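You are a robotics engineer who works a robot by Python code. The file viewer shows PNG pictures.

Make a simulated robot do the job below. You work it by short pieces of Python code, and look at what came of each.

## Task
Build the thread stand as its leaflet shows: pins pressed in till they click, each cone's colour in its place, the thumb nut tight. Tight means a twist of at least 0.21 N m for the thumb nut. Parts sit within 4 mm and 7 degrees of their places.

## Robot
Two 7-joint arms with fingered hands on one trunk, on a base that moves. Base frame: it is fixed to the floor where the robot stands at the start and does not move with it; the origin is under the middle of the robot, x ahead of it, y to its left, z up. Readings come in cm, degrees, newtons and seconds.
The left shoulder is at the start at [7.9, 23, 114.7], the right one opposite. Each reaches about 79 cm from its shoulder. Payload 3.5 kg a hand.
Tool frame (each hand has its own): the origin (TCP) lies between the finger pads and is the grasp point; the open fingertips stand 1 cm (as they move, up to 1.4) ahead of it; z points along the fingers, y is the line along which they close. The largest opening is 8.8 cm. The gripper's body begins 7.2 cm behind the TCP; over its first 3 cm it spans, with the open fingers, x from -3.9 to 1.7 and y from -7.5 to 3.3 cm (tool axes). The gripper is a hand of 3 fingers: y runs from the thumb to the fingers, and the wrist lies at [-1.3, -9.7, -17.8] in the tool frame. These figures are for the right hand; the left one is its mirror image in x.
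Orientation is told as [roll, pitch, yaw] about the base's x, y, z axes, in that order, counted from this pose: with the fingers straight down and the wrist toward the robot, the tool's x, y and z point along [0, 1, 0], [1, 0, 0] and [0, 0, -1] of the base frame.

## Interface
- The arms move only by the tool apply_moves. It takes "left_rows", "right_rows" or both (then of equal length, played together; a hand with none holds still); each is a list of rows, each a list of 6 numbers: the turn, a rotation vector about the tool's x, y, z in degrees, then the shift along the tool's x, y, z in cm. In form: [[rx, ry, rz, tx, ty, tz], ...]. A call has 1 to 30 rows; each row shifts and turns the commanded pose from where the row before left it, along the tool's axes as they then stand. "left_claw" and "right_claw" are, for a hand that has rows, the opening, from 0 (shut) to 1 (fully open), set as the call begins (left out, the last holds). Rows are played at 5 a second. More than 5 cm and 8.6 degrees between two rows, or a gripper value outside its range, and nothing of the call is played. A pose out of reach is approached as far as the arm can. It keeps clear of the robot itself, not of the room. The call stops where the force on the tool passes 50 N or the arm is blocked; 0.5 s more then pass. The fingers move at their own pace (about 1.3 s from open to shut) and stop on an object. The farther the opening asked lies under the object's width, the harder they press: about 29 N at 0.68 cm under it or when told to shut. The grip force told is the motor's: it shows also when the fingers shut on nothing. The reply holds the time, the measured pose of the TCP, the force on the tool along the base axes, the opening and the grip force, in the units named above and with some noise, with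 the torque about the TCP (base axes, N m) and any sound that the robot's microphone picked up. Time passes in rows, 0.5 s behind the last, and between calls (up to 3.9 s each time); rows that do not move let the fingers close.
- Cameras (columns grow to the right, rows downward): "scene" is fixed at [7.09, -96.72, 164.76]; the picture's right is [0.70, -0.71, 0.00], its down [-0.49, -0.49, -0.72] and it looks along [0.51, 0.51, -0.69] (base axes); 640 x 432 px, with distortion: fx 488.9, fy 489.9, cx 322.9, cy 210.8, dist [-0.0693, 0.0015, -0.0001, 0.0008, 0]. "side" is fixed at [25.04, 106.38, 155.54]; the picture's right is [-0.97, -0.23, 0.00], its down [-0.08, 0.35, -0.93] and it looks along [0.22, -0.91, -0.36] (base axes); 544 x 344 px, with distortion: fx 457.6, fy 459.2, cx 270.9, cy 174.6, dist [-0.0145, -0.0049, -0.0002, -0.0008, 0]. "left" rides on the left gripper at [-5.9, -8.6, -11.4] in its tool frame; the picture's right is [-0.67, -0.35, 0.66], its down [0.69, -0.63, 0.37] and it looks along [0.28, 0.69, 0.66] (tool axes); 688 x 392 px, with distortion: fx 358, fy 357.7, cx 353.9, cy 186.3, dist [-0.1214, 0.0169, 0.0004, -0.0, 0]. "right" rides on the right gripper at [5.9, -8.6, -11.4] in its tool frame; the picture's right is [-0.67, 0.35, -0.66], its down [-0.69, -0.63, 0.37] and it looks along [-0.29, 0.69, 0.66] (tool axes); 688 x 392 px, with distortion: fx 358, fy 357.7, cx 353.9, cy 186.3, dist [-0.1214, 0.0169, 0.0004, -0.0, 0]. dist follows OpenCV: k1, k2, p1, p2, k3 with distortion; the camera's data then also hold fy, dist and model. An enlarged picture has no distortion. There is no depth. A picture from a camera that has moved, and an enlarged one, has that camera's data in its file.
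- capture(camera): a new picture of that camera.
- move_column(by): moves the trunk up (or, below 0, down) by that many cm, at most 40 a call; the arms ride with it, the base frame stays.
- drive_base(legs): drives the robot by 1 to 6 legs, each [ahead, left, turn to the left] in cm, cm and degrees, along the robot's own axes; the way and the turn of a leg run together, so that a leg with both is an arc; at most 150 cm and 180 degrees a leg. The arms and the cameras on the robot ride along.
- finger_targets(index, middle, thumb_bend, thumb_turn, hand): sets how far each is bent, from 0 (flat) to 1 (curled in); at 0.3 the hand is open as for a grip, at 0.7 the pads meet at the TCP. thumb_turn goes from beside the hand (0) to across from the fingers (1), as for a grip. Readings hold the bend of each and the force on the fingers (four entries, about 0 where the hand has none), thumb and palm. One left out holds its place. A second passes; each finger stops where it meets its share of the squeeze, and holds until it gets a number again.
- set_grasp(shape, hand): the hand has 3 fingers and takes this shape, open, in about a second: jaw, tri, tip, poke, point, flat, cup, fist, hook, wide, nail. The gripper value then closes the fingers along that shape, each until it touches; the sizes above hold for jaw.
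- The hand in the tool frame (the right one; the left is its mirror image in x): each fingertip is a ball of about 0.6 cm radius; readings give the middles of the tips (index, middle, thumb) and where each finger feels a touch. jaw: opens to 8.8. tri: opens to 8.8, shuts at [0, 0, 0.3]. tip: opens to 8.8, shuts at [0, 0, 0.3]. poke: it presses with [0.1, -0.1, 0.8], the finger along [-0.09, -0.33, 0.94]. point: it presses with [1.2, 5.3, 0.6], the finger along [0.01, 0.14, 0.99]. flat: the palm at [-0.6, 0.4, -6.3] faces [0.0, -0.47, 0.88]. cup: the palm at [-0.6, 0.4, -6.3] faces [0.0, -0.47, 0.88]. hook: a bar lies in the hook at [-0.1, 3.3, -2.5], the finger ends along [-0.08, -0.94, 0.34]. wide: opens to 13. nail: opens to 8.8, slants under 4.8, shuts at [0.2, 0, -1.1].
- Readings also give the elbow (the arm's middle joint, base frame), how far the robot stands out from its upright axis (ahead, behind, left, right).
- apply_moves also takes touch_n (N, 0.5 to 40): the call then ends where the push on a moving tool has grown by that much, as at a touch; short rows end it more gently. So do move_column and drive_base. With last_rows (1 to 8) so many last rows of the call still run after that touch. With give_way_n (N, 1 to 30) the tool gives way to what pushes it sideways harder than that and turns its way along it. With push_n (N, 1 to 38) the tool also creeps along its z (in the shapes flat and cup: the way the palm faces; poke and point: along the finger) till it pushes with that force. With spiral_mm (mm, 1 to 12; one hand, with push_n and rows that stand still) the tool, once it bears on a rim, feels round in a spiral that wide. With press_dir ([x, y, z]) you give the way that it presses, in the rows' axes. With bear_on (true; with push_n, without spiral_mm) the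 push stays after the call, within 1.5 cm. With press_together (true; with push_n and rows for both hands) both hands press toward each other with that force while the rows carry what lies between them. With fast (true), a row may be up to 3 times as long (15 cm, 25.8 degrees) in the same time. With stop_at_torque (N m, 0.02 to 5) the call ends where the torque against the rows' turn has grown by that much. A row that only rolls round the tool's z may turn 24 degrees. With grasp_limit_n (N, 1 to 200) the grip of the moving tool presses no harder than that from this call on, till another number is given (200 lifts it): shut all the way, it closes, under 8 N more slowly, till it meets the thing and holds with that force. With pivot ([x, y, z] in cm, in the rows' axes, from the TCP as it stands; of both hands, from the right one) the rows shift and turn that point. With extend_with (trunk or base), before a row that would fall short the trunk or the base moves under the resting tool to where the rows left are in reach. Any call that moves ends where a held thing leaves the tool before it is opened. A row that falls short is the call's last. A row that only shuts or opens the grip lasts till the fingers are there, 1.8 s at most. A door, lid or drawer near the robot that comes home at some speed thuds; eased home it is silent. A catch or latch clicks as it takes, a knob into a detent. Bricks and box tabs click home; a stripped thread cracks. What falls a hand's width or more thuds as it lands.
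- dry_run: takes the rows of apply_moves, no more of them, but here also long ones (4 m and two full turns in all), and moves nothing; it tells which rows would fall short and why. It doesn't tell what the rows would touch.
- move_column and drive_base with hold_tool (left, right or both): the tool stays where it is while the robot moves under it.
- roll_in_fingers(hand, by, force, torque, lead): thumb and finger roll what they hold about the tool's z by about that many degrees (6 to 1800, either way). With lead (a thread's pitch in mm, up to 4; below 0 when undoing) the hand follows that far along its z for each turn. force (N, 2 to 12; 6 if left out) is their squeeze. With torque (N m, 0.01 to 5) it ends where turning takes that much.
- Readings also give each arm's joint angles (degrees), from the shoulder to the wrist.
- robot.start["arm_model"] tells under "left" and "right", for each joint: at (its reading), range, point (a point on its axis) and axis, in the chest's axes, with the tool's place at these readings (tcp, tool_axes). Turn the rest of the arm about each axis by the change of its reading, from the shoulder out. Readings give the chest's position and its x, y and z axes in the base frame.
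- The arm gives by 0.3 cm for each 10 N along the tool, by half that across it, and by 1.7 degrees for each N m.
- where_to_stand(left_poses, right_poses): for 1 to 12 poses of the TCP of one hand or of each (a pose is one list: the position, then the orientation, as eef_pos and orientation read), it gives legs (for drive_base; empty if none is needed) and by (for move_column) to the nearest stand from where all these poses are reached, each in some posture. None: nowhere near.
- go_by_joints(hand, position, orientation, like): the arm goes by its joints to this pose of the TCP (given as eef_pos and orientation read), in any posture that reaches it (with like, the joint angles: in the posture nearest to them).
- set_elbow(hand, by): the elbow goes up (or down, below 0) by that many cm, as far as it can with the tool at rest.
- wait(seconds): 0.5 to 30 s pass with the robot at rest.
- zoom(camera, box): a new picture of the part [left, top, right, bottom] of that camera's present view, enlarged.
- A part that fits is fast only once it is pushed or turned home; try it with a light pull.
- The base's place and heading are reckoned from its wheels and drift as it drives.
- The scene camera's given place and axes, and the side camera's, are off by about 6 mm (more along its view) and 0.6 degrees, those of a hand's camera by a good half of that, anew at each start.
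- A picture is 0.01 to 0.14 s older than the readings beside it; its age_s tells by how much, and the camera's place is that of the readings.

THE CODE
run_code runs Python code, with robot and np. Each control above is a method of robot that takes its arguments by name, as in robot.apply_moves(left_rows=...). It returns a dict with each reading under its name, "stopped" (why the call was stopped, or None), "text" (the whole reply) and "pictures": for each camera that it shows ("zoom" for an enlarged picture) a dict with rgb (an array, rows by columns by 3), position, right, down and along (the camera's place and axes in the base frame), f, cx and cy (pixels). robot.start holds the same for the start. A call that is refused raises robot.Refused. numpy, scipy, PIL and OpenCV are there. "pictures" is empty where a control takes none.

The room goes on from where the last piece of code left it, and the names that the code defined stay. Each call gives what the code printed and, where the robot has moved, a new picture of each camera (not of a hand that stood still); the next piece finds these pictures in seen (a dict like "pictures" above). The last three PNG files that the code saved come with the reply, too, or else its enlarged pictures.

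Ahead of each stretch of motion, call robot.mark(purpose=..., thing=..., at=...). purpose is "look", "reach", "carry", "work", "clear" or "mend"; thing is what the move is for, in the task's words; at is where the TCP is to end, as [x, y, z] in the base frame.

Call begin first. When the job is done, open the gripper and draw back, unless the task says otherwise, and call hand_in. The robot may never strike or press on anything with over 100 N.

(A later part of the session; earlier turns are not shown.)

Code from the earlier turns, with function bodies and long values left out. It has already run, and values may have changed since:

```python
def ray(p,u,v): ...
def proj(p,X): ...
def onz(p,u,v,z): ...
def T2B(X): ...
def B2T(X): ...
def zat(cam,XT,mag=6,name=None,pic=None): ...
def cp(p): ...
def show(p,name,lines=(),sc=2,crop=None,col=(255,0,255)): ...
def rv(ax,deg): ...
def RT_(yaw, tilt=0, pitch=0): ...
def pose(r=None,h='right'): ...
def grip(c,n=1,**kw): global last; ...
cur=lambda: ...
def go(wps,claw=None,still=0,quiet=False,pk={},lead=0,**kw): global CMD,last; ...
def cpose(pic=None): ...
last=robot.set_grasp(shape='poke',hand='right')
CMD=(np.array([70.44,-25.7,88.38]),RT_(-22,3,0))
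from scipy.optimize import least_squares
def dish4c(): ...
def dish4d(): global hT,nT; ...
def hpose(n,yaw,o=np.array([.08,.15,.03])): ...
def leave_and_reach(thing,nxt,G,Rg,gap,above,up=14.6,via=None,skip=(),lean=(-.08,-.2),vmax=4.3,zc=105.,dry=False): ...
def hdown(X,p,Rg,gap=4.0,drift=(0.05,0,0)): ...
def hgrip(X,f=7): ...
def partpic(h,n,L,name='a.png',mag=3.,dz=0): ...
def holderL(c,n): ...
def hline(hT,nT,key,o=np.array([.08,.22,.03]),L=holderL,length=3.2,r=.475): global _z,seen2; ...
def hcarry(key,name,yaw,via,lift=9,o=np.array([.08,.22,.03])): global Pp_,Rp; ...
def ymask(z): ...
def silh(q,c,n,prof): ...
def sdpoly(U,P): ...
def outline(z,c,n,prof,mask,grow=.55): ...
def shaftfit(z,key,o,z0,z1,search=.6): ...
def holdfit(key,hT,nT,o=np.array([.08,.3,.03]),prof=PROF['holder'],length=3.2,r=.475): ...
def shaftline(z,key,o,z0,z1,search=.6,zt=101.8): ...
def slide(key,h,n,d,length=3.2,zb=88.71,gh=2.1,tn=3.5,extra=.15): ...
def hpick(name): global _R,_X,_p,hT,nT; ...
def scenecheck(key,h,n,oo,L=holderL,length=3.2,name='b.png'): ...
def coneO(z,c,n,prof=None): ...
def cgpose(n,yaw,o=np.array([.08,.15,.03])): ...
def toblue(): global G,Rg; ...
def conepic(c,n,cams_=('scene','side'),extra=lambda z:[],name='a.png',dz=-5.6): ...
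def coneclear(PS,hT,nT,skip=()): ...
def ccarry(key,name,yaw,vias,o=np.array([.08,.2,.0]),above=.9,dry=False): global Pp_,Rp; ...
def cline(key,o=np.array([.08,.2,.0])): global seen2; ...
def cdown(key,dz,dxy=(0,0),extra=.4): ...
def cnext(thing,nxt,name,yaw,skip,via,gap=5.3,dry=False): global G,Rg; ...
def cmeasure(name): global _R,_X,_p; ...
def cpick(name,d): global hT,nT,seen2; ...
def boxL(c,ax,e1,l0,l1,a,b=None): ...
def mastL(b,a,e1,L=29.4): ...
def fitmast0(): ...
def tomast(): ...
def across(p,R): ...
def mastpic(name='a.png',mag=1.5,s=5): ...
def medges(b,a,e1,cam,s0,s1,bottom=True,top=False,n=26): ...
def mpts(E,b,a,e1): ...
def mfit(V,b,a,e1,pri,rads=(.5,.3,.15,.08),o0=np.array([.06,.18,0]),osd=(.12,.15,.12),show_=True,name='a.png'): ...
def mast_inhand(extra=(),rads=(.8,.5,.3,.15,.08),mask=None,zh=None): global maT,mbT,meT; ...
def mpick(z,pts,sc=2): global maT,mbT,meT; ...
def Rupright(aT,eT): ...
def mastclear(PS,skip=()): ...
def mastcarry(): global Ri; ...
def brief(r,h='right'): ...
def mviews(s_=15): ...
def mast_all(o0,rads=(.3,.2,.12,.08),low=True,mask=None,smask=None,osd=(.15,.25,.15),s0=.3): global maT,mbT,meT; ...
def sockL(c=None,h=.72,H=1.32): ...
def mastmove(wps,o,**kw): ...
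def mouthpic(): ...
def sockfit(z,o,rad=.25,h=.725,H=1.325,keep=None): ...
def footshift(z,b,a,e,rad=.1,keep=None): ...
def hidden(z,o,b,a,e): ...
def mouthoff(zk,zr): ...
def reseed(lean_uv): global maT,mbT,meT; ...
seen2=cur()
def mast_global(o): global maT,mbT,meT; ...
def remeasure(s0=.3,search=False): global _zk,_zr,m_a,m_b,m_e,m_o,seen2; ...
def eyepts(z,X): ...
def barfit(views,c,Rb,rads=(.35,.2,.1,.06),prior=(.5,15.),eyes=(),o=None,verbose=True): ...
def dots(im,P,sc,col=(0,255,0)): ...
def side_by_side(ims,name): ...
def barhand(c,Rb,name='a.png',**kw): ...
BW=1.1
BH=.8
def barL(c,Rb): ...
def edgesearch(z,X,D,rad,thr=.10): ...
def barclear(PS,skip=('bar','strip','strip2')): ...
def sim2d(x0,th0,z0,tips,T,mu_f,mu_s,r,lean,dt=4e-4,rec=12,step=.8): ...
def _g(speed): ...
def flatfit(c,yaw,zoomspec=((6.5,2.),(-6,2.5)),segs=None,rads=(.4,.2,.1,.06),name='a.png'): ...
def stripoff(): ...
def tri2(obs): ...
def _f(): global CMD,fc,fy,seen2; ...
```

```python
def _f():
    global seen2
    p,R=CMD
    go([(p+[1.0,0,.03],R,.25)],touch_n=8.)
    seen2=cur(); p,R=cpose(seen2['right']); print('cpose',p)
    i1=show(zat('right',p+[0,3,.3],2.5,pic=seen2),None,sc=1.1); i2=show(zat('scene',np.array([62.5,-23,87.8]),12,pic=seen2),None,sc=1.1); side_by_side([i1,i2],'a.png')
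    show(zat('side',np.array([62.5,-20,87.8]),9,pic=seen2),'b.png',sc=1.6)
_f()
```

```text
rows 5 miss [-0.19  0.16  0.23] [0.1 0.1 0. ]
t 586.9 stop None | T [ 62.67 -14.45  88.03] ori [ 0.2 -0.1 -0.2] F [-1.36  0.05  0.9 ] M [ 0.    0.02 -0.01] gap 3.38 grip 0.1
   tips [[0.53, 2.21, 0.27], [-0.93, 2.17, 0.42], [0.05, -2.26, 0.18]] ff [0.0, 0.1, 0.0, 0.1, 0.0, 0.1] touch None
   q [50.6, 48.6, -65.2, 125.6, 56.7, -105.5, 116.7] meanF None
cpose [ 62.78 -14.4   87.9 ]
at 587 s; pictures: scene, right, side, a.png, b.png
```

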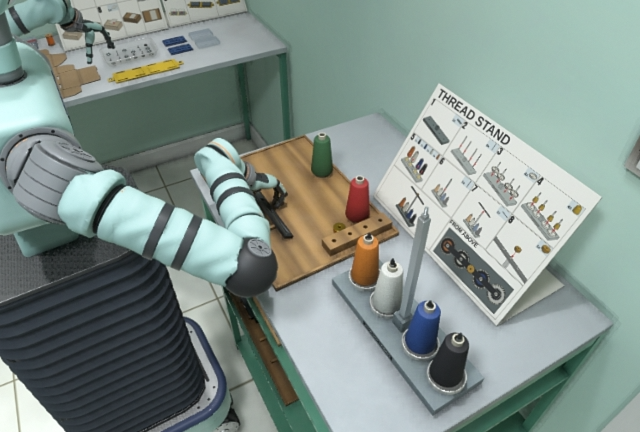

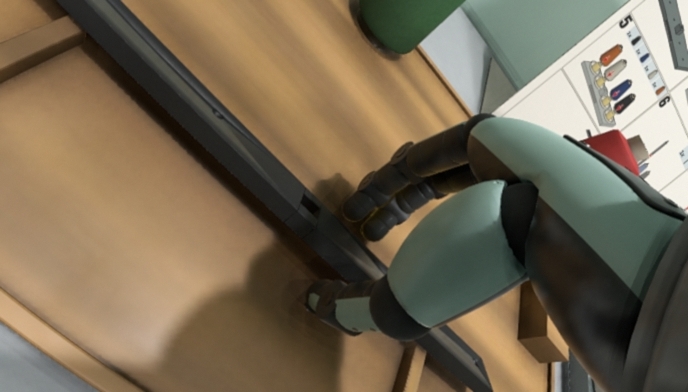

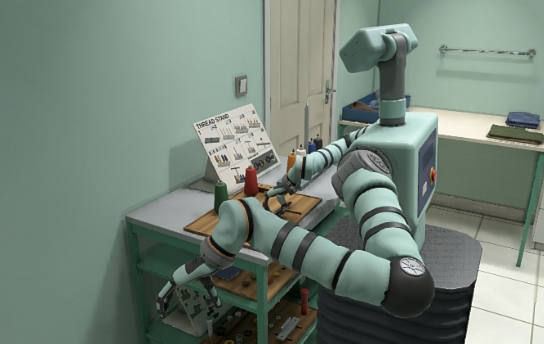

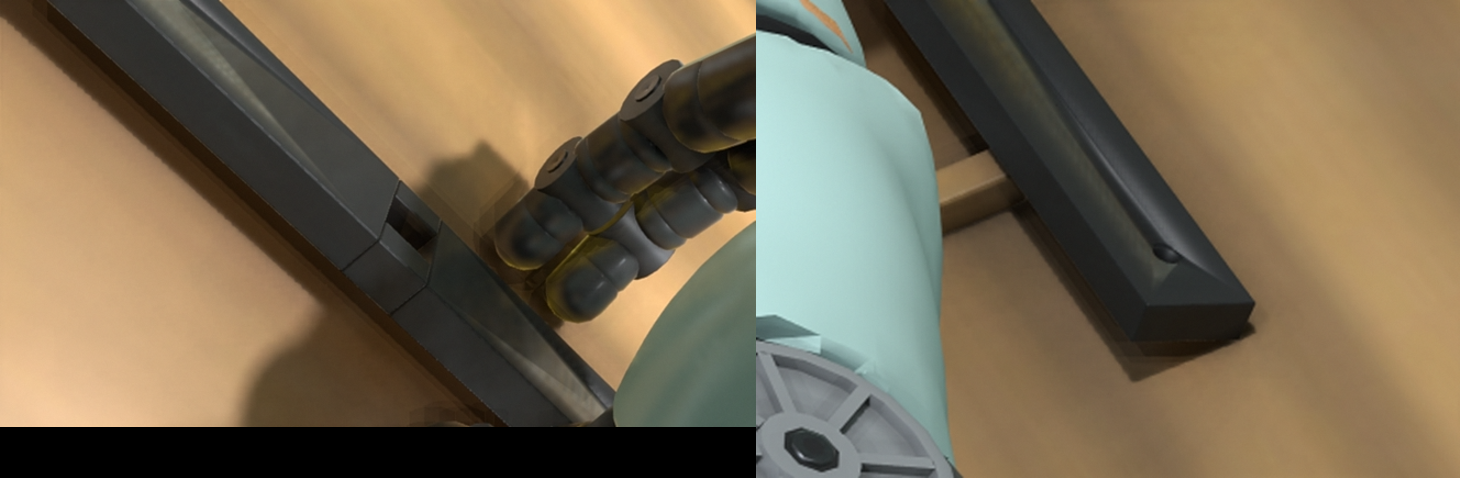

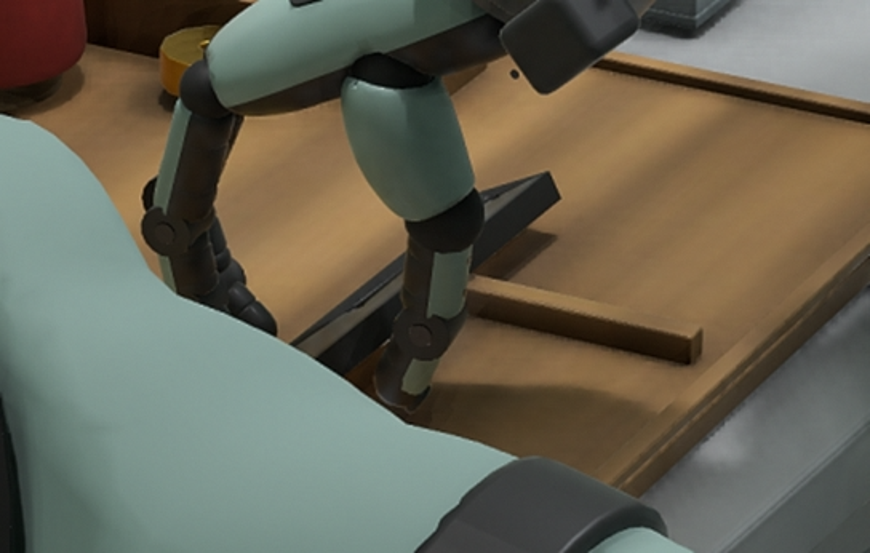

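```python
def secL(c,Rb):
    """c: middle of the bar's body; Rb: x across, y along, z through the thickness"""
    return boxL(c,Rb[:,1],Rb[:,0],-13.5,13.5,BW,BH/2)+[np.array([c+Rb@[a*.5,b*.5,s*BH/2] for a,b in ((1,1),(1,-1),(-1,-1),(-1,1),(1,1))]) for s in (1,)]
def _f():
    z1=zat('right',cpose(seen2['right'])[0]+[0,3,.3],2.5,pic=seen2); z2=zat('scene',np.array([62.5,-23,87.8]),12,pic=seen2); z3=zat('side',np.array([62.5,-20,87.8]),9,pic=seen2)
    ob=[(z1,1.1,(401,180),(BW,.5,.4),1),(z1,1.1,(442,221),(BW,-.5,.4),1),(z1,1.1,(378,242),(-BW,.5,.4),1),(z1,1.1,(427,285),(-BW,-.5,.4),1),(z1,1.1,(344,270),(-BW,.5,-.4),1),(z1,1.1,(391,314),(-BW,-.5,-.4),1),
        (z2,1.1,(1254-756,302),(BW,-13.4,.4),0),(z2,1.1,(1146-756,306),(-BW,-13.4,.4),0),(z2,1.1,(1133-756,341),(-BW,-13.4,-.4),0),(z3,1.6,(549,171),(-BW,-13.4,.4),0),(z3,1.6,(561,199),(-BW,-13.4,-.4),0)]
    def un(x): return x[:3],rv([0,0,1],x[4])@rv([0,1,0],x[3])
    def f(x):
        c,Rb=un(x); e=[]
        for z,s,uv,X,h in ob:
            P=c+Rb@X-h*x[5:8]; q=cp(z); sc=q['f']/((T2B(P)-q['position'])@q['along']); e+=list((proj(q,T2B(P))-((np.array(uv)+.5)/s-.5))/sc/.03)
        return np.r_[e,(x[5:8]-[.1,.1,0])/.12,x[4]/1.]
    s=least_squares(f,[62.3,-12,87.9,30,0,.1,.1,0]); print(s.x.round(2),np.abs(s.fun).max()); c,Rb=un(s.x)
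    for X in ((BW,0,-.4),(BW,0,.4),(-BW,0,-.4),(-BW,0,.4)): print(X,c+Rb@X)
    p,R=cpose(seen2['right']); print('tips',[(p+s.x[5:8]+R@t).round(2).tolist() for t in np.array(last['right_fingertips'])])
    side_by_side([show(z1,None,secL(c-s.x[5:8],Rb),sc=1.1),show(z2,None,secL(c,Rb),sc=1.1)],'a.png')
_f()
```

```text
[ 62.92 -11.98  87.73  27.34  -0.32   0.01  -0.01   0.12] 1.9675332528121185
(1.1, 0, -0.4) [ 63.71 -11.98  86.87]
(1.1, 0, 0.4) [ 64.08 -11.98  87.58]
(-1.1, 0, -0.4) [ 61.76 -11.97  87.88]
(-1.1, 0, 0.4) [ 62.13 -11.97  88.59]
tips [[65.01, -13.88, 87.76], [64.96, -15.34, 87.61], [60.54, -14.35, 87.84]]
at 587 s; pictures: a.png
```

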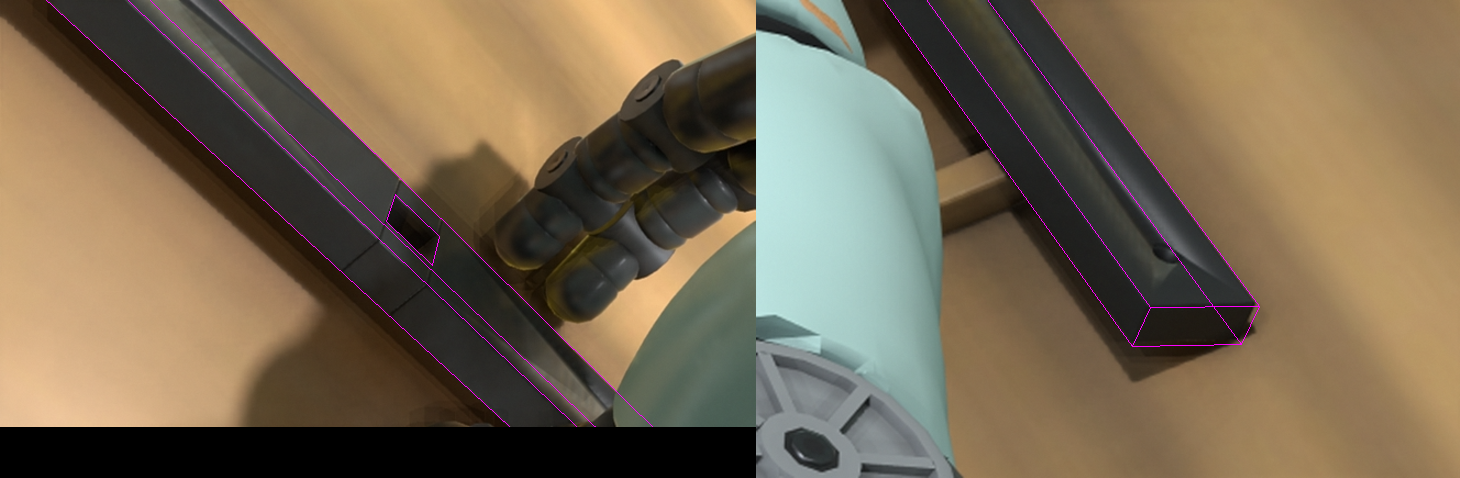

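```python
import inspect, linecache
def _mk():
    co=sim2d.__code__; L=linecache.getlines(co.co_filename); i=co.co_firstlineno-1; out=[L[i]]
    for l in L[i+1:]:
        if l.strip() and not l.startswith(' '): break
        out.append(l)
    s=''.join(out).replace('def sim2d','def sim2e').replace('nb=4','nb=2').replace('Tt,Ff=tips(t); d=np.arange(nb)*.55',
      'Tt,Ff,lean=tips(t,Fm); dT=np.clip(-(cx-Tt[:,:1])*np.sin(lean[:,:1])+(cz-Tt[:,1:])*np.cos(lean[:,:1]),0,2.); dF=np.clip((cx-Ff[:,:1])*np.sin(lean[:,1:])+(cz-Ff[:,1:])*np.cos(lean[:,1:]),0,2.); ar=np.arange(n); iT=np.hypot(cx-Tt[:,:1]+dT*np.sin(lean[:,:1]),cz-Tt[:,1:]-dT*np.cos(lean[:,:1])).argmin(1); iF=np.hypot(cx-Ff[:,:1]-dF*np.sin(lean[:,1:]),cz-Ff[:,1:]-dF*np.cos(lean[:,1:])).argmin(1); dT=np.c_[np.zeros(n),dT[ar,iT]]; dF=np.c_[np.zeros(n),dF[ar,iF]]')
    s=s.replace('Tt[:,:1]-d*np.sin(lean[:,:1]),Ff[:,:1]+d*np.sin(lean[:,1:])]','Tt[:,:1]-dT*np.sin(lean[:,:1]),Ff[:,:1]+dF*np.sin(lean[:,1:])]').replace('Tt[:,1:]+d*np.cos(lean[:,:1]),Ff[:,1:]+d*np.cos(lean[:,1:])]','Tt[:,1:]+dT*np.cos(lean[:,:1]),Ff[:,1:]+dF*np.cos(lean[:,1:])]')
    s=s.replace('r[:,None]+d*.05,r[:,None]+d*.05]; bv=(np.zeros_like(bx),)*2 if prev is None else ((bx-prev[0])/dt,(bz-prev[1])/dt); prev=(bx,bz)','r[:,None]+dT*.03,r[:,None]+dF*.03]; b0=(bx[:,[0,1,1,3,3]],bz[:,[0,1,1,3,3]]); bv=(np.zeros_like(bx),)*2 if prev is None else ((b0[0]-prev[0])/dt,(b0[1]-prev[1])/dt); prev=b0')
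    s=s.replace('Fm=fn[:,5:5+nb].sum(1)/100','Fm=np.maximum(fn[:,5:5+nb].sum(1),fn[:,5+nb:].sum(1))/100000*100').replace('k=1500.; c=4.','k=4000.; c=5.').replace('dt=4e-4','dt=2.5e-4')
    exec(s,globals())
_mk()
def _g(speed,lim=4.):
    rs=np.random.RandomState(1); m=50; G=[(xc,x2) for xc in (0.,.2,.4,.6,.8) for x2 in (0,.4)]; n=m*len(G); A=np.repeat(np.array(G),m,0); tl=lambda a:np.tile(a,(len(G),)+(1,)*(a.ndim-1))
    mu_f=tl(rs.uniform(.45,1.,m)); mu_s=tl(rs.uniform(.33,.6,m)); r=tl(rs.uniform(.48,.6,m)); l0=tl(np.radians(rs.uniform(8,22,(m,2)))); ex=tl(rs.uniform(-.12,.12,m)); zT=tl(rs.uniform(0.03,.2,m)); zF=tl(rs.uniform(-.02,.08,m))
    st={'g':np.full(n,4.45),'t':0}
    def tips(t,Fm):
        dt=t-st['t']; st['t']=t; c=.75+(A[:,0]+ex-.75)*min(t/.5,1)+A[:,1]*np.clip((2.9-st['g'])/.8,0,1)
        if t>.6: st['g']=np.where(Fm*10<lim,np.maximum(st['g']-speed*dt,1.3),st['g'])
        g=st['g']; return np.c_[c-g/2,r+zT],np.c_[c+g/2,r+zF],l0+np.radians(12)*(4.45-g[:,None])/2.6
    th=np.radians(27.); o=sim2e(1.62-1.1*np.cos(th)+.4*np.sin(th),-th,1.1*np.sin(th)+.4*np.cos(th),tips,.9+2.8/speed,mu_f,mu_s,r,l0); s=o[-1][0]; th=np.degrees(-s[:,2]); ok=(np.abs(th-90)<31)&(s[:,1]<1.7)
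    print('closing',speed,'ok',(ok.reshape(5,2,m).mean(2)*100).round().T.tolist(),'median angle',np.median(th.reshape(5,2,m),2).round().T.tolist()); 
    print('   flat',((th<12).reshape(5,2,m).mean(2)*100).round().T.tolist())
for _s in (2.,5.): _g(_s)
```

```text
closing 2.0 ok [[44.0, 62.0, 50.0, 22.0, 8.0], [94.0, 90.0, 48.0, 22.0, 8.0]] median angle [[58.0, 60.0, 58.0, 30.0, 26.0], [67.0, 79.0, 38.0, 30.0, 26.0]]
   flat [[0.0, 0.0, 0.0, 0.0, 0.0], [0.0, 0.0, 0.0, 0.0, 0.0]]
closing 5.0 ok [[46.0, 64.0, 50.0, 24.0, 10.0], [94.0, 90.0, 48.0, 24.0, 10.0]] median angle [[59.0, 61.0, 58.0, 31.0, 26.0], [67.0, 85.0, 38.0, 31.0, 26.0]]
   flat [[0.0, 0.0, 0.0, 0.0, 0.0], [0.0, 0.0, 0.0, 0.0, 0.0]]
at 587 s; pictures: none, as the robot has not moved
```

```python
def leanpics(name='a.png'):
    global seen2
    seen2=cur(); p,R=cpose(seen2['right']); print('cpose',p,'tips',[(p+R@t).round(2).tolist() for t in np.array(last['right_fingertips'])])
    Z=[zat('right',np.array([62.6,-12,88.]),2.5,pic=seen2),zat('scene',np.array([62.5,-23,87.8]),12,pic=seen2),zat('side',np.array([62.5,-20,87.8]),9,pic=seen2)]
    side_by_side([show(Z[0],None,sc=1.1),show(Z[1],None,sc=1.1)],name); show(Z[2],'b.png',sc=1.6); return Z
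def _f():
    p,R=CMD; pc=cpose(seen2['right'])[0]
    go([(p+[62.12-pc[0],0,-.12],R,.2)],push_n=1.5)
    print(cpose()[0])
    grip(2.2/8.8,1,grasp_limit_n=4.)
    return leanpics()
_Z=_f()
```

```text
rows 4 miss [0.11 0.11 0.06] [-0.  -0.1 -0. ]
t 588.4 stop None | T [ 62.26 -14.46  87.8 ] ori [ 0.1 -0.3 -0.2] F [1.3  0.55 2.6 ] M [ 0.01 -0.06 -0.03] gap 3.45 grip 5.5
   tips [[0.48, 2.31, 0.35], [-0.9, 2.25, 0.38], [0.01, -2.19, 0.26]] ff [2.8, 0.4, 0.0, 0.0, 0.3, 0.1] touch [[0.93, 2.43, 0.94], [-0.93, 1.73, 0.16], [0.28, -2.49, 1.01]]
   q [49.9, 48.5, -65.5, 126.5, 56.0, -106.3, 117.6] meanF None
[ 62.29 -14.51  87.8 ]
t 589.2 stop stopped in row 1 (right hand): the held thing left the tool; the commanded pose is now the measured one | T [ 62.25 -14.54  87.91] ori [ 0.1 -0.2 -0.2] F [ 0.06 -0.61  0.3 ] M [-0.02 -0.01 -0.03] gap 2.46 grip 4.6
   tips [[0.58, 1.7, 0.29], [-0.86, 1.73, 0.27], [0.02, -1.52, 0.14]] ff [1.3, 0.1, 0.0, 0.0, 0.6, 0.0] touch [[0.59, 1.54, 0.46], None, [-0.03, -0.96, -0.2]]
   q [50.0, 48.5, -65.5, 126.3, 56.3, -106.2, 117.5] meanF [1.63 0.19 2.8 ]
cpose [ 62.27 -14.41  87.68] tips [[63.98, -13.84, 87.4], [64.0, -15.28, 87.41], [60.75, -14.39, 87.53]]
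at 589 s; pictures: scene, right, side, a.png, b.png
```

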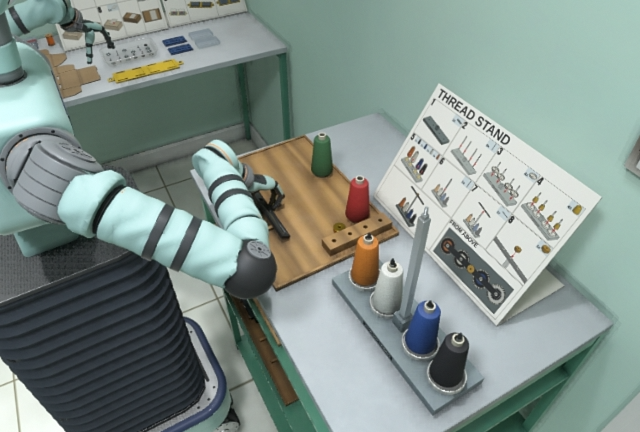

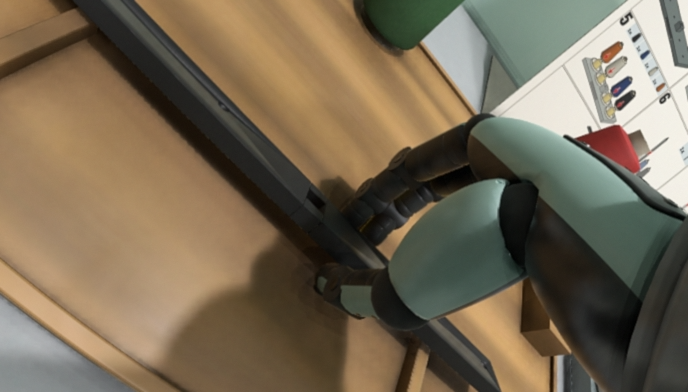

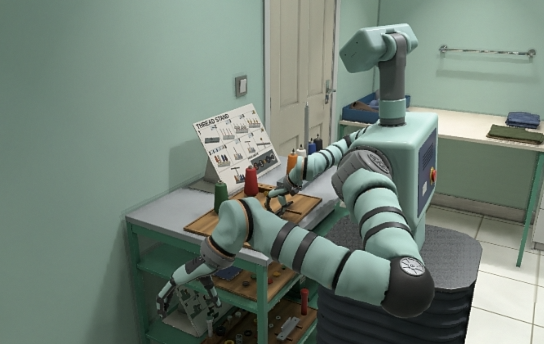

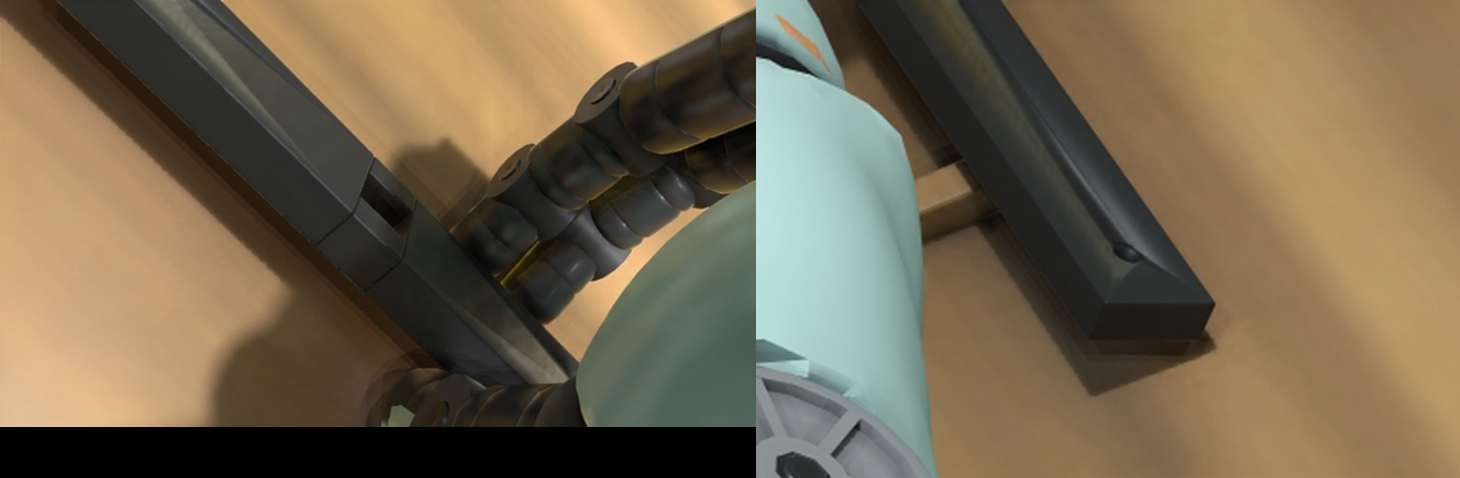

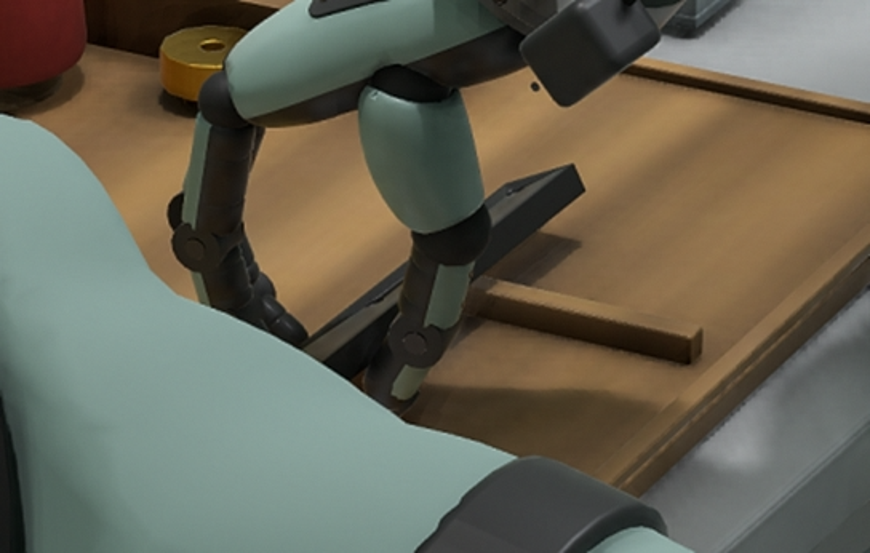

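```python
def leanfit(Z,ob,x0=[62.3,-12,87.9,30,0,.05,.05,.1]):
    def un(x): return x[:3],rv([0,0,1],x[4])@rv([0,1,0],x[3])
    def f(x):
        c,Rb=un(x); e=[]
        for k,uv,X in ob:
            z=Z[k]; s=(1.1,1.1,1.6)[k]; uv=np.array(uv)-[756*(k==1),0]; P=c+Rb@X-(k==0)*x[5:8]; q=cp(z); sc=q['f']/((T2B(P)-q['position'])@q['along']); e+=list((proj(q,T2B(P))-((uv+.5)/s-.5))/sc/.03)
        return np.r_[e,(x[5:8]-[.03,.0,.12])/.05,x[4]/2.]
    s=least_squares(f,x0); print(s.x.round(2),np.abs(s.fun).max().round(1)); c,Rb=un(s.x)
    print('corners',[(c+Rb@X)[[0,2]].round(2).tolist() for X in ((BW,-2.5,-.4),(BW,-2.5,.4),(-BW,-2.5,-.4),(-BW,-2.5,.4))])
    p,R=cpose(seen2['right']); print('tips',[(p+s.x[5:8]+R@t).round(2).tolist() for t in np.array(last['right_fingertips'])])
    side_by_side([show(Z[0],None,secL(c-s.x[5:8],Rb),sc=1.1),show(Z[1],None,secL(c,Rb),sc=1.1)],'a.png'); return c,Rb
_c,_Rb=leanfit(_Z,[(0,(373,157),(BW,.5,.4)),(0,(417,199),(BW,-.5,.4)),(0,(355,212),(-BW,.5,.4)),(0,(405,257),(-BW,-.5,.4)),(0,(317,244),(-BW,.5,-.4)),(0,(365,290),(-BW,-.5,-.4)),
  (1,(1214,303),(BW,-13.4,.4)),(1,(1104,302),(-BW,-13.4,.4)),(1,(1092,338),(-BW,-13.4,-.4)),(1,(1201,338),(BW,-13.4,-.4)),(2,(573,163),(-BW,-13.4,.4)),(2,(585,190),(-BW,-13.4,-.4))])
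```

```text
[ 62.38 -11.93  88.11  28.61  -1.     0.03  -0.05   0.17] 2.0
corners [[63.11, 87.23], [63.5, 87.93], [61.18, 88.28], [61.57, 88.99]]
tips [[64.01, -13.88, 87.57], [64.03, -15.32, 87.59], [60.79, -14.43, 87.71]]
at 589 s; pictures: a.png
```

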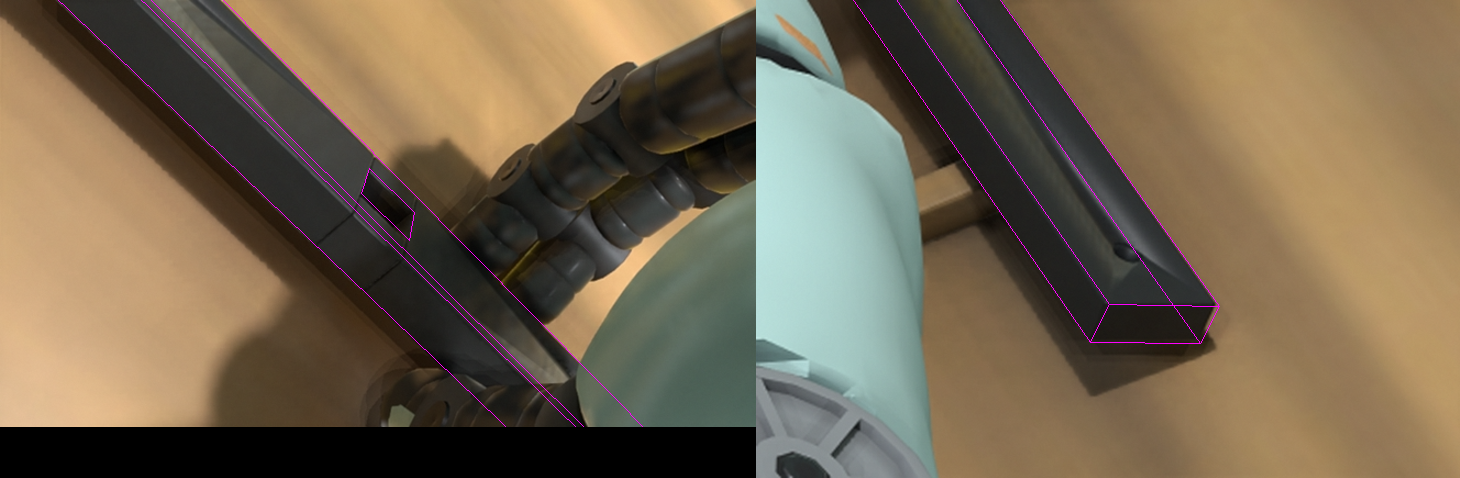

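```python
def _g(G,speed=2.5,lim=4.,draw=None,m=40):
    rs=np.random.RandomState(1); n=m*len(G); A=np.repeat(np.array(G,float),m,0); tl=lambda a:np.tile(a,(len(G),)+(1,)*(a.ndim-1))
    mu_f=tl(rs.uniform(.45,1.1,m)); mu_s=tl(rs.uniform(.33,.7,m)); r=tl(rs.uniform(.52,.6,m)); l0=tl(np.radians(np.c_[rs.uniform(14,26,m),rs.uniform(20,40,m)])); e=tl(rs.uniform(-.12,.12,(m,2)))
    th=np.radians(28.6); ex=np.array([np.cos(th),-np.sin(th)]); ez=np.array([np.sin(th),np.cos(th)]); c0=np.array([0,.8])+ex*.17+ez*.4
    kF=c0+ex*1.1+ez*.4; kT=c0-ex*1.1-ez*.4
    zF=tl(rs.uniform(.58,.68,m)); zT=zF+tl(rs.uniform(.05,.15,m)); dz=kF[1]-zF; xF=np.where(dz>r*np.sin(l0[:,1]),kF[0]+(r-dz*np.sin(l0[:,1]))/np.cos(l0[:,1]),kF[0]+np.sqrt(np.maximum(r*r-dz*dz,0)))
    dz=kT[1]-zT; xT=kT[0]-(r+.01-dz*np.sin(l0[:,0]))/np.cos(l0[:,0]); g0=xF-xT; cx=(xF+xT)/2; st={'g':g0.copy(),'t':0}
    def tips(t,Fm):
        dt=t-st['t']; st['t']=t; k=np.clip((t-.05)/.5,0,1); c=cx+(A[:,0]+e[:,0])*k; z=np.maximum(A[:,1]+e[:,1],0)*k; dp=A[:,2]*k
        if t>.8: st['g']=np.where(Fm*10<lim,np.maximum(st['g']-speed*dt,1.3),st['g'])
        g=st['g']; return np.c_[c-g/2,zT+z-dp*g/6.4],np.c_[c+g/2,zF+z+dp*g/6.4],l0+np.radians(8)*(g0-g)[:,None]/1.4+dp[:,None]/3.2*[1,-1]
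    o=sim2e(c0[0],-th,c0[1],tips,1.1+1.6/speed,mu_f,mu_s,r,l0,rec=11); s=o[-1][0]; a=np.degrees(-s[:,2]); ok=(np.abs(a-90)<28)&(s[:,1]<1.7); mid=np.degrees(-o[5][0][:,2])
    for i,g in enumerate(G): sl=slice(i*m,i*m+m); print(g,'ok %3d'%(100*ok[sl].mean()),'lean before closing',np.percentile(mid[sl],[10,50,90]).round(),'end',np.percentile(a[sl],[10,50,90]).round(),'z',np.percentile(s[sl,1],[10,90]).round(2))
_g([(dx,dz,0) for dx in (.1,.25,.4,.6) for dz in (0,.25,.5,.8)]+[(dx,dz,.4) for dx in (.1,.3,.5) for dz in (.25,.5)])
```

```text
(0.1, 0, 0) ok  12 lean before closing [28. 28. 29.] end [29. 29. 65.] z [1.05 1.16]
(0.1, 0.25, 0) ok  12 lean before closing [28. 28. 29.] end [29. 29. 80.] z [1.14 1.41]
(0.1, 0.5, 0) ok  10 lean before closing [28. 28. 29.] end [29. 29. 66.] z [1.11 1.66]
(0.1, 0.8, 0) ok  10 lean before closing [28. 28. 29.] end [29. 29. 67.] z [1.12 1.96]
(0.25, 0, 0) ok  15 lean before closing [28. 28. 29.] end [29. 29. 82.] z [1.05 1.16]
(0.25, 0.25, 0) ok  12 lean before closing [28. 28. 29.] end [29. 29. 81.] z [1.15 1.41]
(0.25, 0.5, 0) ok  12 lean before closing [28. 28. 29.] end [29. 29. 81.] z [1.14 1.66]
(0.25, 0.8, 0) ok  10 lean before closing [28. 28. 29.] end [29. 29. 68.] z [1.12 1.96]
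(0.4, 0, 0) ok  15 lean before closing [28. 28. 29.] end [29. 29. 82.] z [1.05 1.16]
(0.4, 0.25, 0) ok  12 lean before closing [28. 28. 29.] end [29. 29. 81.] z [1.15 1.41]
(0.4, 0.5, 0) ok  12 lean before closing [28. 28. 29.] end [29. 29. 81.] z [1.14 1.66]
(0.4, 0.8, 0) ok  12 lean before closing [28. 29. 29.] end [29. 29. 80.] z [1.14 1.96]
(0.6, 0, 0) ok  15 lean before closing [28. 28. 29.] end [29. 29. 81.] z [1.05 1.16]
(0.6, 0.25, 0) ok  12 lean before closing [28. 29. 29.] end [29. 29. 81.] z [1.15 1.41]
(0.6, 0.5, 0) ok  12 lean before closing [28. 29. 29.] end [29. 29. 81.] z [1.14 1.66]
(0.6, 0.8, 0) ok  15 lean before closing [28. 29. 29.] end [29. 29. 89.] z [1.15 1.95]
(0.1, 0.25, 0.4) ok   2 lean before closing [18. 18. 19.] end [19. 19. 23.] z [1.24 1.4 ]
(0.1, 0.5, 0.4) ok   2 lean before closing [18. 18. 19.] end [19. 19. 23.] z [1.49 1.64]
(0.3, 0.25, 0.4) ok   2 lean before closing [18. 18. 19.] end [19. 19. 23.] z [1.24 1.4 ]
(0.3, 0.5, 0.4) ok   2 lean before closing [18. 18. 19.] end [19. 19. 23.] z [1.48 1.64]
(0.5, 0.25, 0.4) ok   2 lean before closing [18. 18. 19.] end [19. 19. 23.] z [1.23 1.39]
(0.5, 0.5, 0.4) ok   2 lean before closing [18. 18. 19.] end [19. 19. 23.] z [1.48 1.64]
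at 589 s; pictures: none, as the robot has not moved
```

```python
def _g(G,speed=2.5,lim=4.,draw=None,m=40,pr=True):
    rs=np.random.RandomState(1); n=m*len(G); A=np.repeat(np.array(G,float),m,0); tl=lambda a:np.tile(a,(len(G),)+(1,)*(a.ndim-1))
    mu_f=tl(rs.uniform(.45,1.1,m)); mu_s=tl(rs.uniform(.33,.7,m)); r=tl(rs.uniform(.52,.6,m)); l0=tl(np.radians(np.c_[rs.uniform(14,26,m),rs.uniform(20,40,m)])); e=tl(rs.uniform(-.1,.1,(m,2)))
    th=np.radians(28.6); ex=np.array([np.cos(th),-np.sin(th)]); ez=np.array([np.sin(th),np.cos(th)]); c0=np.array([0,.8])+ex*.25+ez*.4
    kF=c0+ex*1.1+ez*.4; kT=c0-ex*1.1-ez*.4
    zF=tl(rs.uniform(.58,.68,m)); zT=zF+tl(rs.uniform(.05,.15,m)); dz=kF[1]-zF; xF=np.where(dz>r*np.sin(l0[:,1]),kF[0]+(r-dz*np.sin(l0[:,1]))/np.cos(l0[:,1]),kF[0]+np.sqrt(np.maximum(r*r-dz*dz,0)))
    dz=kT[1]-zT; xT=kT[0]-(r+.01-dz*np.sin(l0[:,0]))/np.cos(l0[:,0]); g0=xF-xT; cx=(xF+xT)/2; st={'g':g0.copy(),'t':0}
    def tips(t,Fm):
        dt=t-st['t']; st['t']=t; k=np.clip((t-.3)/.5,0,1); c=cx+(A[:,0]+e[:,0])*k; z=np.maximum(A[:,1]+e[:,1],0)*k; dp=A[:,2]*k
        if t<.3: st['g']=np.minimum(st['g']+5*dt,g0+A[:,3])
        if t>1.: st['g']=np.where(Fm*10<lim,np.maximum(st['g']-speed*dt,1.3),st['g'])
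        g=st['g']; return np.c_[c-g/2,zT+z-dp*g/6.4],np.c_[c+g/2,zF+z+dp*g/6.4],l0+np.radians(8)*(g0-g)[:,None]/1.4+dp[:,None]/3.2*[1,-1]
    o=sim2e(c0[0],-th,c0[1],tips,1.3+2./speed,mu_f,mu_s,r,l0,rec=14); s=o[-1][0]; a=np.degrees(-s[:,2]); ok=(np.abs(a-90)<28)&(s[:,1]<1.7); mid=np.degrees(-o[6][0][:,2]); m1=np.degrees(-o[2][0][:,2])
    for i,g in enumerate(G): sl=slice(i*m,i*m+m); print(g,'ok %3d'%(100*ok[sl].mean()),'after opening',np.percentile(m1[sl],[10,50,90]).round(),'before closing',np.percentile(mid[sl],[10,50,90]).round(),'end',np.percentile(a[sl],[10,50,90]).round(),'z',np.percentile(s[sl,1],[10,90]).round(2))
    return o,r,l0,ok
_o=_g([(dx,dz,0,dg) for dg in (.35,.6) for dx in (0,.2,.4) for dz in (0,.25,.5,.8)])
```

```text
(0, 0, 0, 0.35) ok  52 after opening [33. 34. 35.] before closing [33. 34. 35.] end [35. 72. 82.] z [0.94 1.15]
(0, 0.25, 0, 0.35) ok  52 after opening [33. 34. 35.] before closing [33. 34. 35.] end [35. 73. 80.] z [0.93 1.15]
(0, 0.5, 0, 0.35) ok  10 after opening [33. 34. 35.] before closing [33. 34. 35.] end [35. 37. 45.] z [0.89 0.98]
(0, 0.8, 0, 0.35) ok   0 after opening [33. 34. 35.] before closing [33. 34. 35.] end [29. 34. 37.] z [0.8  0.92]
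(0.2, 0, 0, 0.35) ok  37 after opening [33. 34. 35.] before closing [33. 34. 35.] end [34. 36. 82.] z [0.93 1.15]
(0.2, 0.25, 0, 0.35) ok  55 after opening [33. 34. 35.] before closing [33. 35. 37.] end [35. 74. 80.] z [0.91 1.15]
(0.2, 0.5, 0, 0.35) ok  32 after opening [33. 34. 35.] before closing [33. 36. 40.] end [36. 40. 79.] z [0.89 1.15]
(0.2, 0.8, 0, 0.35) ok   0 after opening [33. 34. 35.] before closing [33. 34. 39.] end [26. 35. 41.] z [0.76 0.96]
(0.4, 0, 0, 0.35) ok  40 after opening [33. 34. 35.] before closing [34. 35. 37.] end [35. 36. 82.] z [0.93 1.15]
(0.4, 0.25, 0, 0.35) ok  70 after opening [33. 34. 35.] before closing [37. 39. 42.] end [40. 74. 80.] z [0.97 1.16]
(0.4, 0.5, 0, 0.35) ok  72 after opening [33. 34. 35.] before closing [40. 43. 45.] end [43. 73. 80.] z [0.98 1.15]
(0.4, 0.8, 0, 0.35) ok  30 after opening [33. 34. 35.] before closing [33. 44. 48.] end [35. 46. 76.] z [0.9  1.15]
(0, 0, 0, 0.6) ok  52 after opening [33. 34. 35.] before closing [33. 34. 35.] end [35. 72. 82.] z [0.94 1.15]
(0, 0.25, 0, 0.6) ok  52 after opening [33. 34. 35.] before closing [33. 34. 35.] end [35. 73. 80.] z [0.93 1.15]
(0, 0.5, 0, 0.6) ok  10 after opening [33. 34. 35.] before closing [33. 34. 35.] end [35. 37. 45.] z [0.89 0.98]
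(0, 0.8, 0, 0.6) ok   0 after opening [33. 34. 35.] before closing [33. 34. 35.] end [29. 34. 37.] z [0.8  0.92]
(0.2, 0, 0, 0.6) ok  37 after opening [33. 34. 35.] before closing [33. 34. 35.] end [34. 36. 82.] z [0.93 1.15]
(0.2, 0.25, 0, 0.6) ok  52 after opening [33. 34. 35.] before closing [33. 34. 35.] end [35. 74. 80.] z [0.91 1.15]
(0.2, 0.5, 0, 0.6) ok  10 after opening [33. 34. 35.] before closing [33. 34. 36.] end [35. 37. 45.] z [0.88 0.98]
(0.2, 0.8, 0, 0.6) ok   0 after opening [33. 34. 35.] before closing [33. 34. 35.] end [26. 32. 37.] z [0.75 0.92]
(0.4, 0, 0, 0.6) ok  37 after opening [33. 34. 35.] before closing [33. 34. 35.] end [34. 35. 82.] z [0.93 1.15]
(0.4, 0.25, 0, 0.6) ok  62 after opening [33. 34. 35.] before closing [34. 36. 38.] end [37. 74. 80.] z [0.93 1.15]
(0.4, 0.5, 0, 0.6) ok  47 after opening [33. 34. 35.] before closing [35. 39. 42.] end [37. 43. 79.] z [0.91 1.15]
(0.4, 0.8, 0, 0.6) ok   5 after opening [33. 34. 35.] before closing [33. 37. 44.] end [ 0. 38. 46.] z [0.39 1.01]
at 589 s; pictures: none, as the robot has not moved
```

```python
_o=_g([(dx,dz,dp,.35) for dp in (0,-.4) for dx in (.6,.8,1.,1.2) for dz in (.3,.5,.7,.9)],m=30)
```

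```text
(0.6, 0.3, 0, 0.35) ok  83 after opening [33. 34. 35.] before closing [38. 42. 48.] end [47. 74. 80.] z [1.01 1.16]
(0.6, 0.5, 0, 0.35) ok 100 after opening [33. 34. 35.] before closing [44. 47. 50.] end [70. 74. 79.] z [1.14 1.15]
(0.6, 0.7, 0, 0.35) ok  93 after opening [33. 34. 35.] before closing [48. 50. 53.] end [71. 75. 79.] z [1.13 1.15]
(0.6, 0.9, 0, 0.35) ok  83 after opening [33. 34. 35.] before closing [48. 52. 54.] end [50. 76. 79.] z [1.06 1.15]
(0.8, 0.3, 0, 0.35) ok  93 after opening [33. 34. 35.] before closing [39. 43. 54.] end [70. 74. 82.] z [1.12 1.16]
(0.8, 0.5, 0, 0.35) ok 100 after opening [33. 34. 35.] before closing [46. 50. 55.] end [70. 76. 82.] z [1.13 1.15]
(0.8, 0.7, 0, 0.35) ok 100 after opening [33. 34. 35.] before closing [52. 55. 57.] end [76. 80. 82.] z [1.13 1.15]
(0.8, 0.9, 0, 0.35) ok 100 after opening [33. 34. 35.] before closing [55. 57. 59.] end [78. 81. 83.] z [1.12 1.14]
(1.0, 0.3, 0, 0.35) ok  93 after opening [33. 34. 35.] before closing [40. 45. 59.] end [70. 76. 89.] z [1.09 1.16]
(1.0, 0.5, 0, 0.35) ok 100 after opening [33. 34. 35.] before closing [48. 53. 61.] end [70. 80. 87.] z [1.1  1.16]
(1.0, 0.7, 0, 0.35) ok 100 after opening [33. 34. 35.] before closing [55. 58. 62.] end [81. 84. 88.] z [1.1  1.14]
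(1.0, 0.9, 0, 0.35) ok 100 after opening [33. 34. 35.] before closing [59. 61. 64.] end [84. 86. 89.] z [1.09 1.12]
(1.2, 0.3, 0, 0.35) ok  96 after opening [33. 34. 35.] before closing [40. 46. 64.] end [70. 76. 94.] z [1.1  1.16]
(1.2, 0.5, 0, 0.35) ok 100 after opening [33. 34. 35.] before closing [49. 56. 66.] end [73. 83. 95.] z [1.1  1.16]
(1.2, 0.7, 0, 0.35) ok 100 after opening [33. 34. 35.] before closing [58. 61. 71.] end [85. 88. 94.] z [1.09 1.13]
(1.2, 0.9, 0, 0.35) ok 100 after opening [33. 34. 35.] before closing [63. 65. 80.] end [88. 91. 95.] z [1.09 1.11]
(0.6, 0.3, -0.4, 0.35) ok  90 after opening [33. 34. 35.] before closing [45. 48. 51.] end [73. 82. 89.] z [1.09 1.15]
(0.6, 0.5, -0.4, 0.35) ok 100 after opening [33. 34. 35.] before closing [48. 51. 53.] end [79. 83. 89.] z [1.1  1.15]
(0.6, 0.7, -0.4, 0.35) ok  80 after opening [33. 34. 35.] before closing [48. 52. 54.] end [49. 81. 88.] z [1.03 1.14]
(0.6, 0.9, -0.4, 0.35) ok  36 after opening [33. 34. 35.] before closing [32. 50. 55.] end [22. 49. 85.] z [0.69 1.13]
(0.8, 0.3, -0.4, 0.35) ok  96 after opening [33. 34. 35.] before closing [46. 51. 57.] end [79. 83. 90.] z [1.09 1.15]
(0.8, 0.5, -0.4, 0.35) ok 100 after opening [33. 34. 35.] before closing [53. 55. 58.] end [79. 86. 89.] z [1.09 1.15]
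(0.8, 0.7, -0.4, 0.35) ok  96 after opening [33. 34. 35.] before closing [55. 58. 60.] end [81. 84. 88.] z [1.1  1.14]
(0.8, 0.9, -0.4, 0.35) ok  86 after opening [33. 34. 35.] before closing [55. 58. 61.] end [54. 84. 87.] z [1.08 1.13]
(1.0, 0.3, -0.4, 0.35) ok  96 after opening [33. 34. 35.] before closing [48. 54. 63.] end [79. 86. 91.] z [1.09 1.15]
(1.0, 0.5, -0.4, 0.35) ok 100 after opening [33. 34. 35.] before closing [56. 59. 64.] end [82. 89. 90.] z [1.09 1.14]
(1.0, 0.7, -0.4, 0.35) ok 100 after opening [33. 34. 35.] before closing [60. 62. 65.] end [86. 89. 90.] z [1.09 1.11]
(1.0, 0.9, -0.4, 0.35) ok 100 after opening [33. 34. 35.] before closing [61. 64. 66.] end [87. 89. 90.] z [1.09 1.1 ]
(1.2, 0.3, -0.4, 0.35) ok  96 after opening [33. 34. 35.] before closing [49. 57. 75.] end [79. 90. 95.] z [1.09 1.15]
(1.2, 0.5, -0.4, 0.35) ok 100 after opening [33. 34. 35.] before closing [59. 62. 82.] end [89. 90. 95.] z [1.09 1.12]
(1.2, 0.7, -0.4, 0.35) ok 100 after opening [33. 34. 35.] before closing [63. 67. 86.] end [90. 91. 95.] z [1.09 1.11]
(1.2, 0.9, -0.4, 0.35) ok 100 after opening [33. 34. 35.] before closing [66. 80. 95.] end [90. 92. 96.] z [1.09 1.11]
at 589 s; pictures: none, as the robot has not moved
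```

```python
def _f():
    global CMD
    p,R=cpose(seen2['right']); p0=pose()[0]; CMD=((p0+p)/2,CMD[1])
    R2=rv([0,1,0],2.5)@CMD[1]
    print('thumb rises',(R2-CMD[1])@np.array([0,-1.9,.2]))
    go([(CMD[0]+[.4,0,.08],CMD[1],.25,.2),(CMD[0]+[1.4,0,.62],R2,.25)],claw=2.6/8.8,lead=1,pk=dict(vmax=.3,wmax=1.))
    return leanpics()
_Z=_f()
```

```text
thumb rises [-0.01  0.    0.08]
rows 8 miss [-0.11  0.06 -0.17] [ 0.3 -0.2  0.1]
t 591.3 stop None | T [ 63.55 -14.42  88.24] ori [ 0.4  2.  -0.1] F [-0.62  0.77 -0.3 ] M [ 0.01 -0.01  0.03] gap 2.53 grip 0.1
   tips [[0.46, 1.75, 0.37], [-0.86, 1.73, 0.27], [-0.08, -1.77, 0.2]] ff [0.0, 0.0, 0.0, 0.1, 0.0, 0.1] touch None
   q [51.9, 48.5, -63.9, 123.6, 60.4, -104.4, 114.6] meanF None
cpose [ 63.61 -14.45  88.34] tips [[65.34, -13.98, 87.91], [65.33, -15.31, 88.0], [61.83, -14.52, 88.2]]
at 592 s; pictures: scene, right, side, a.png, b.png
```

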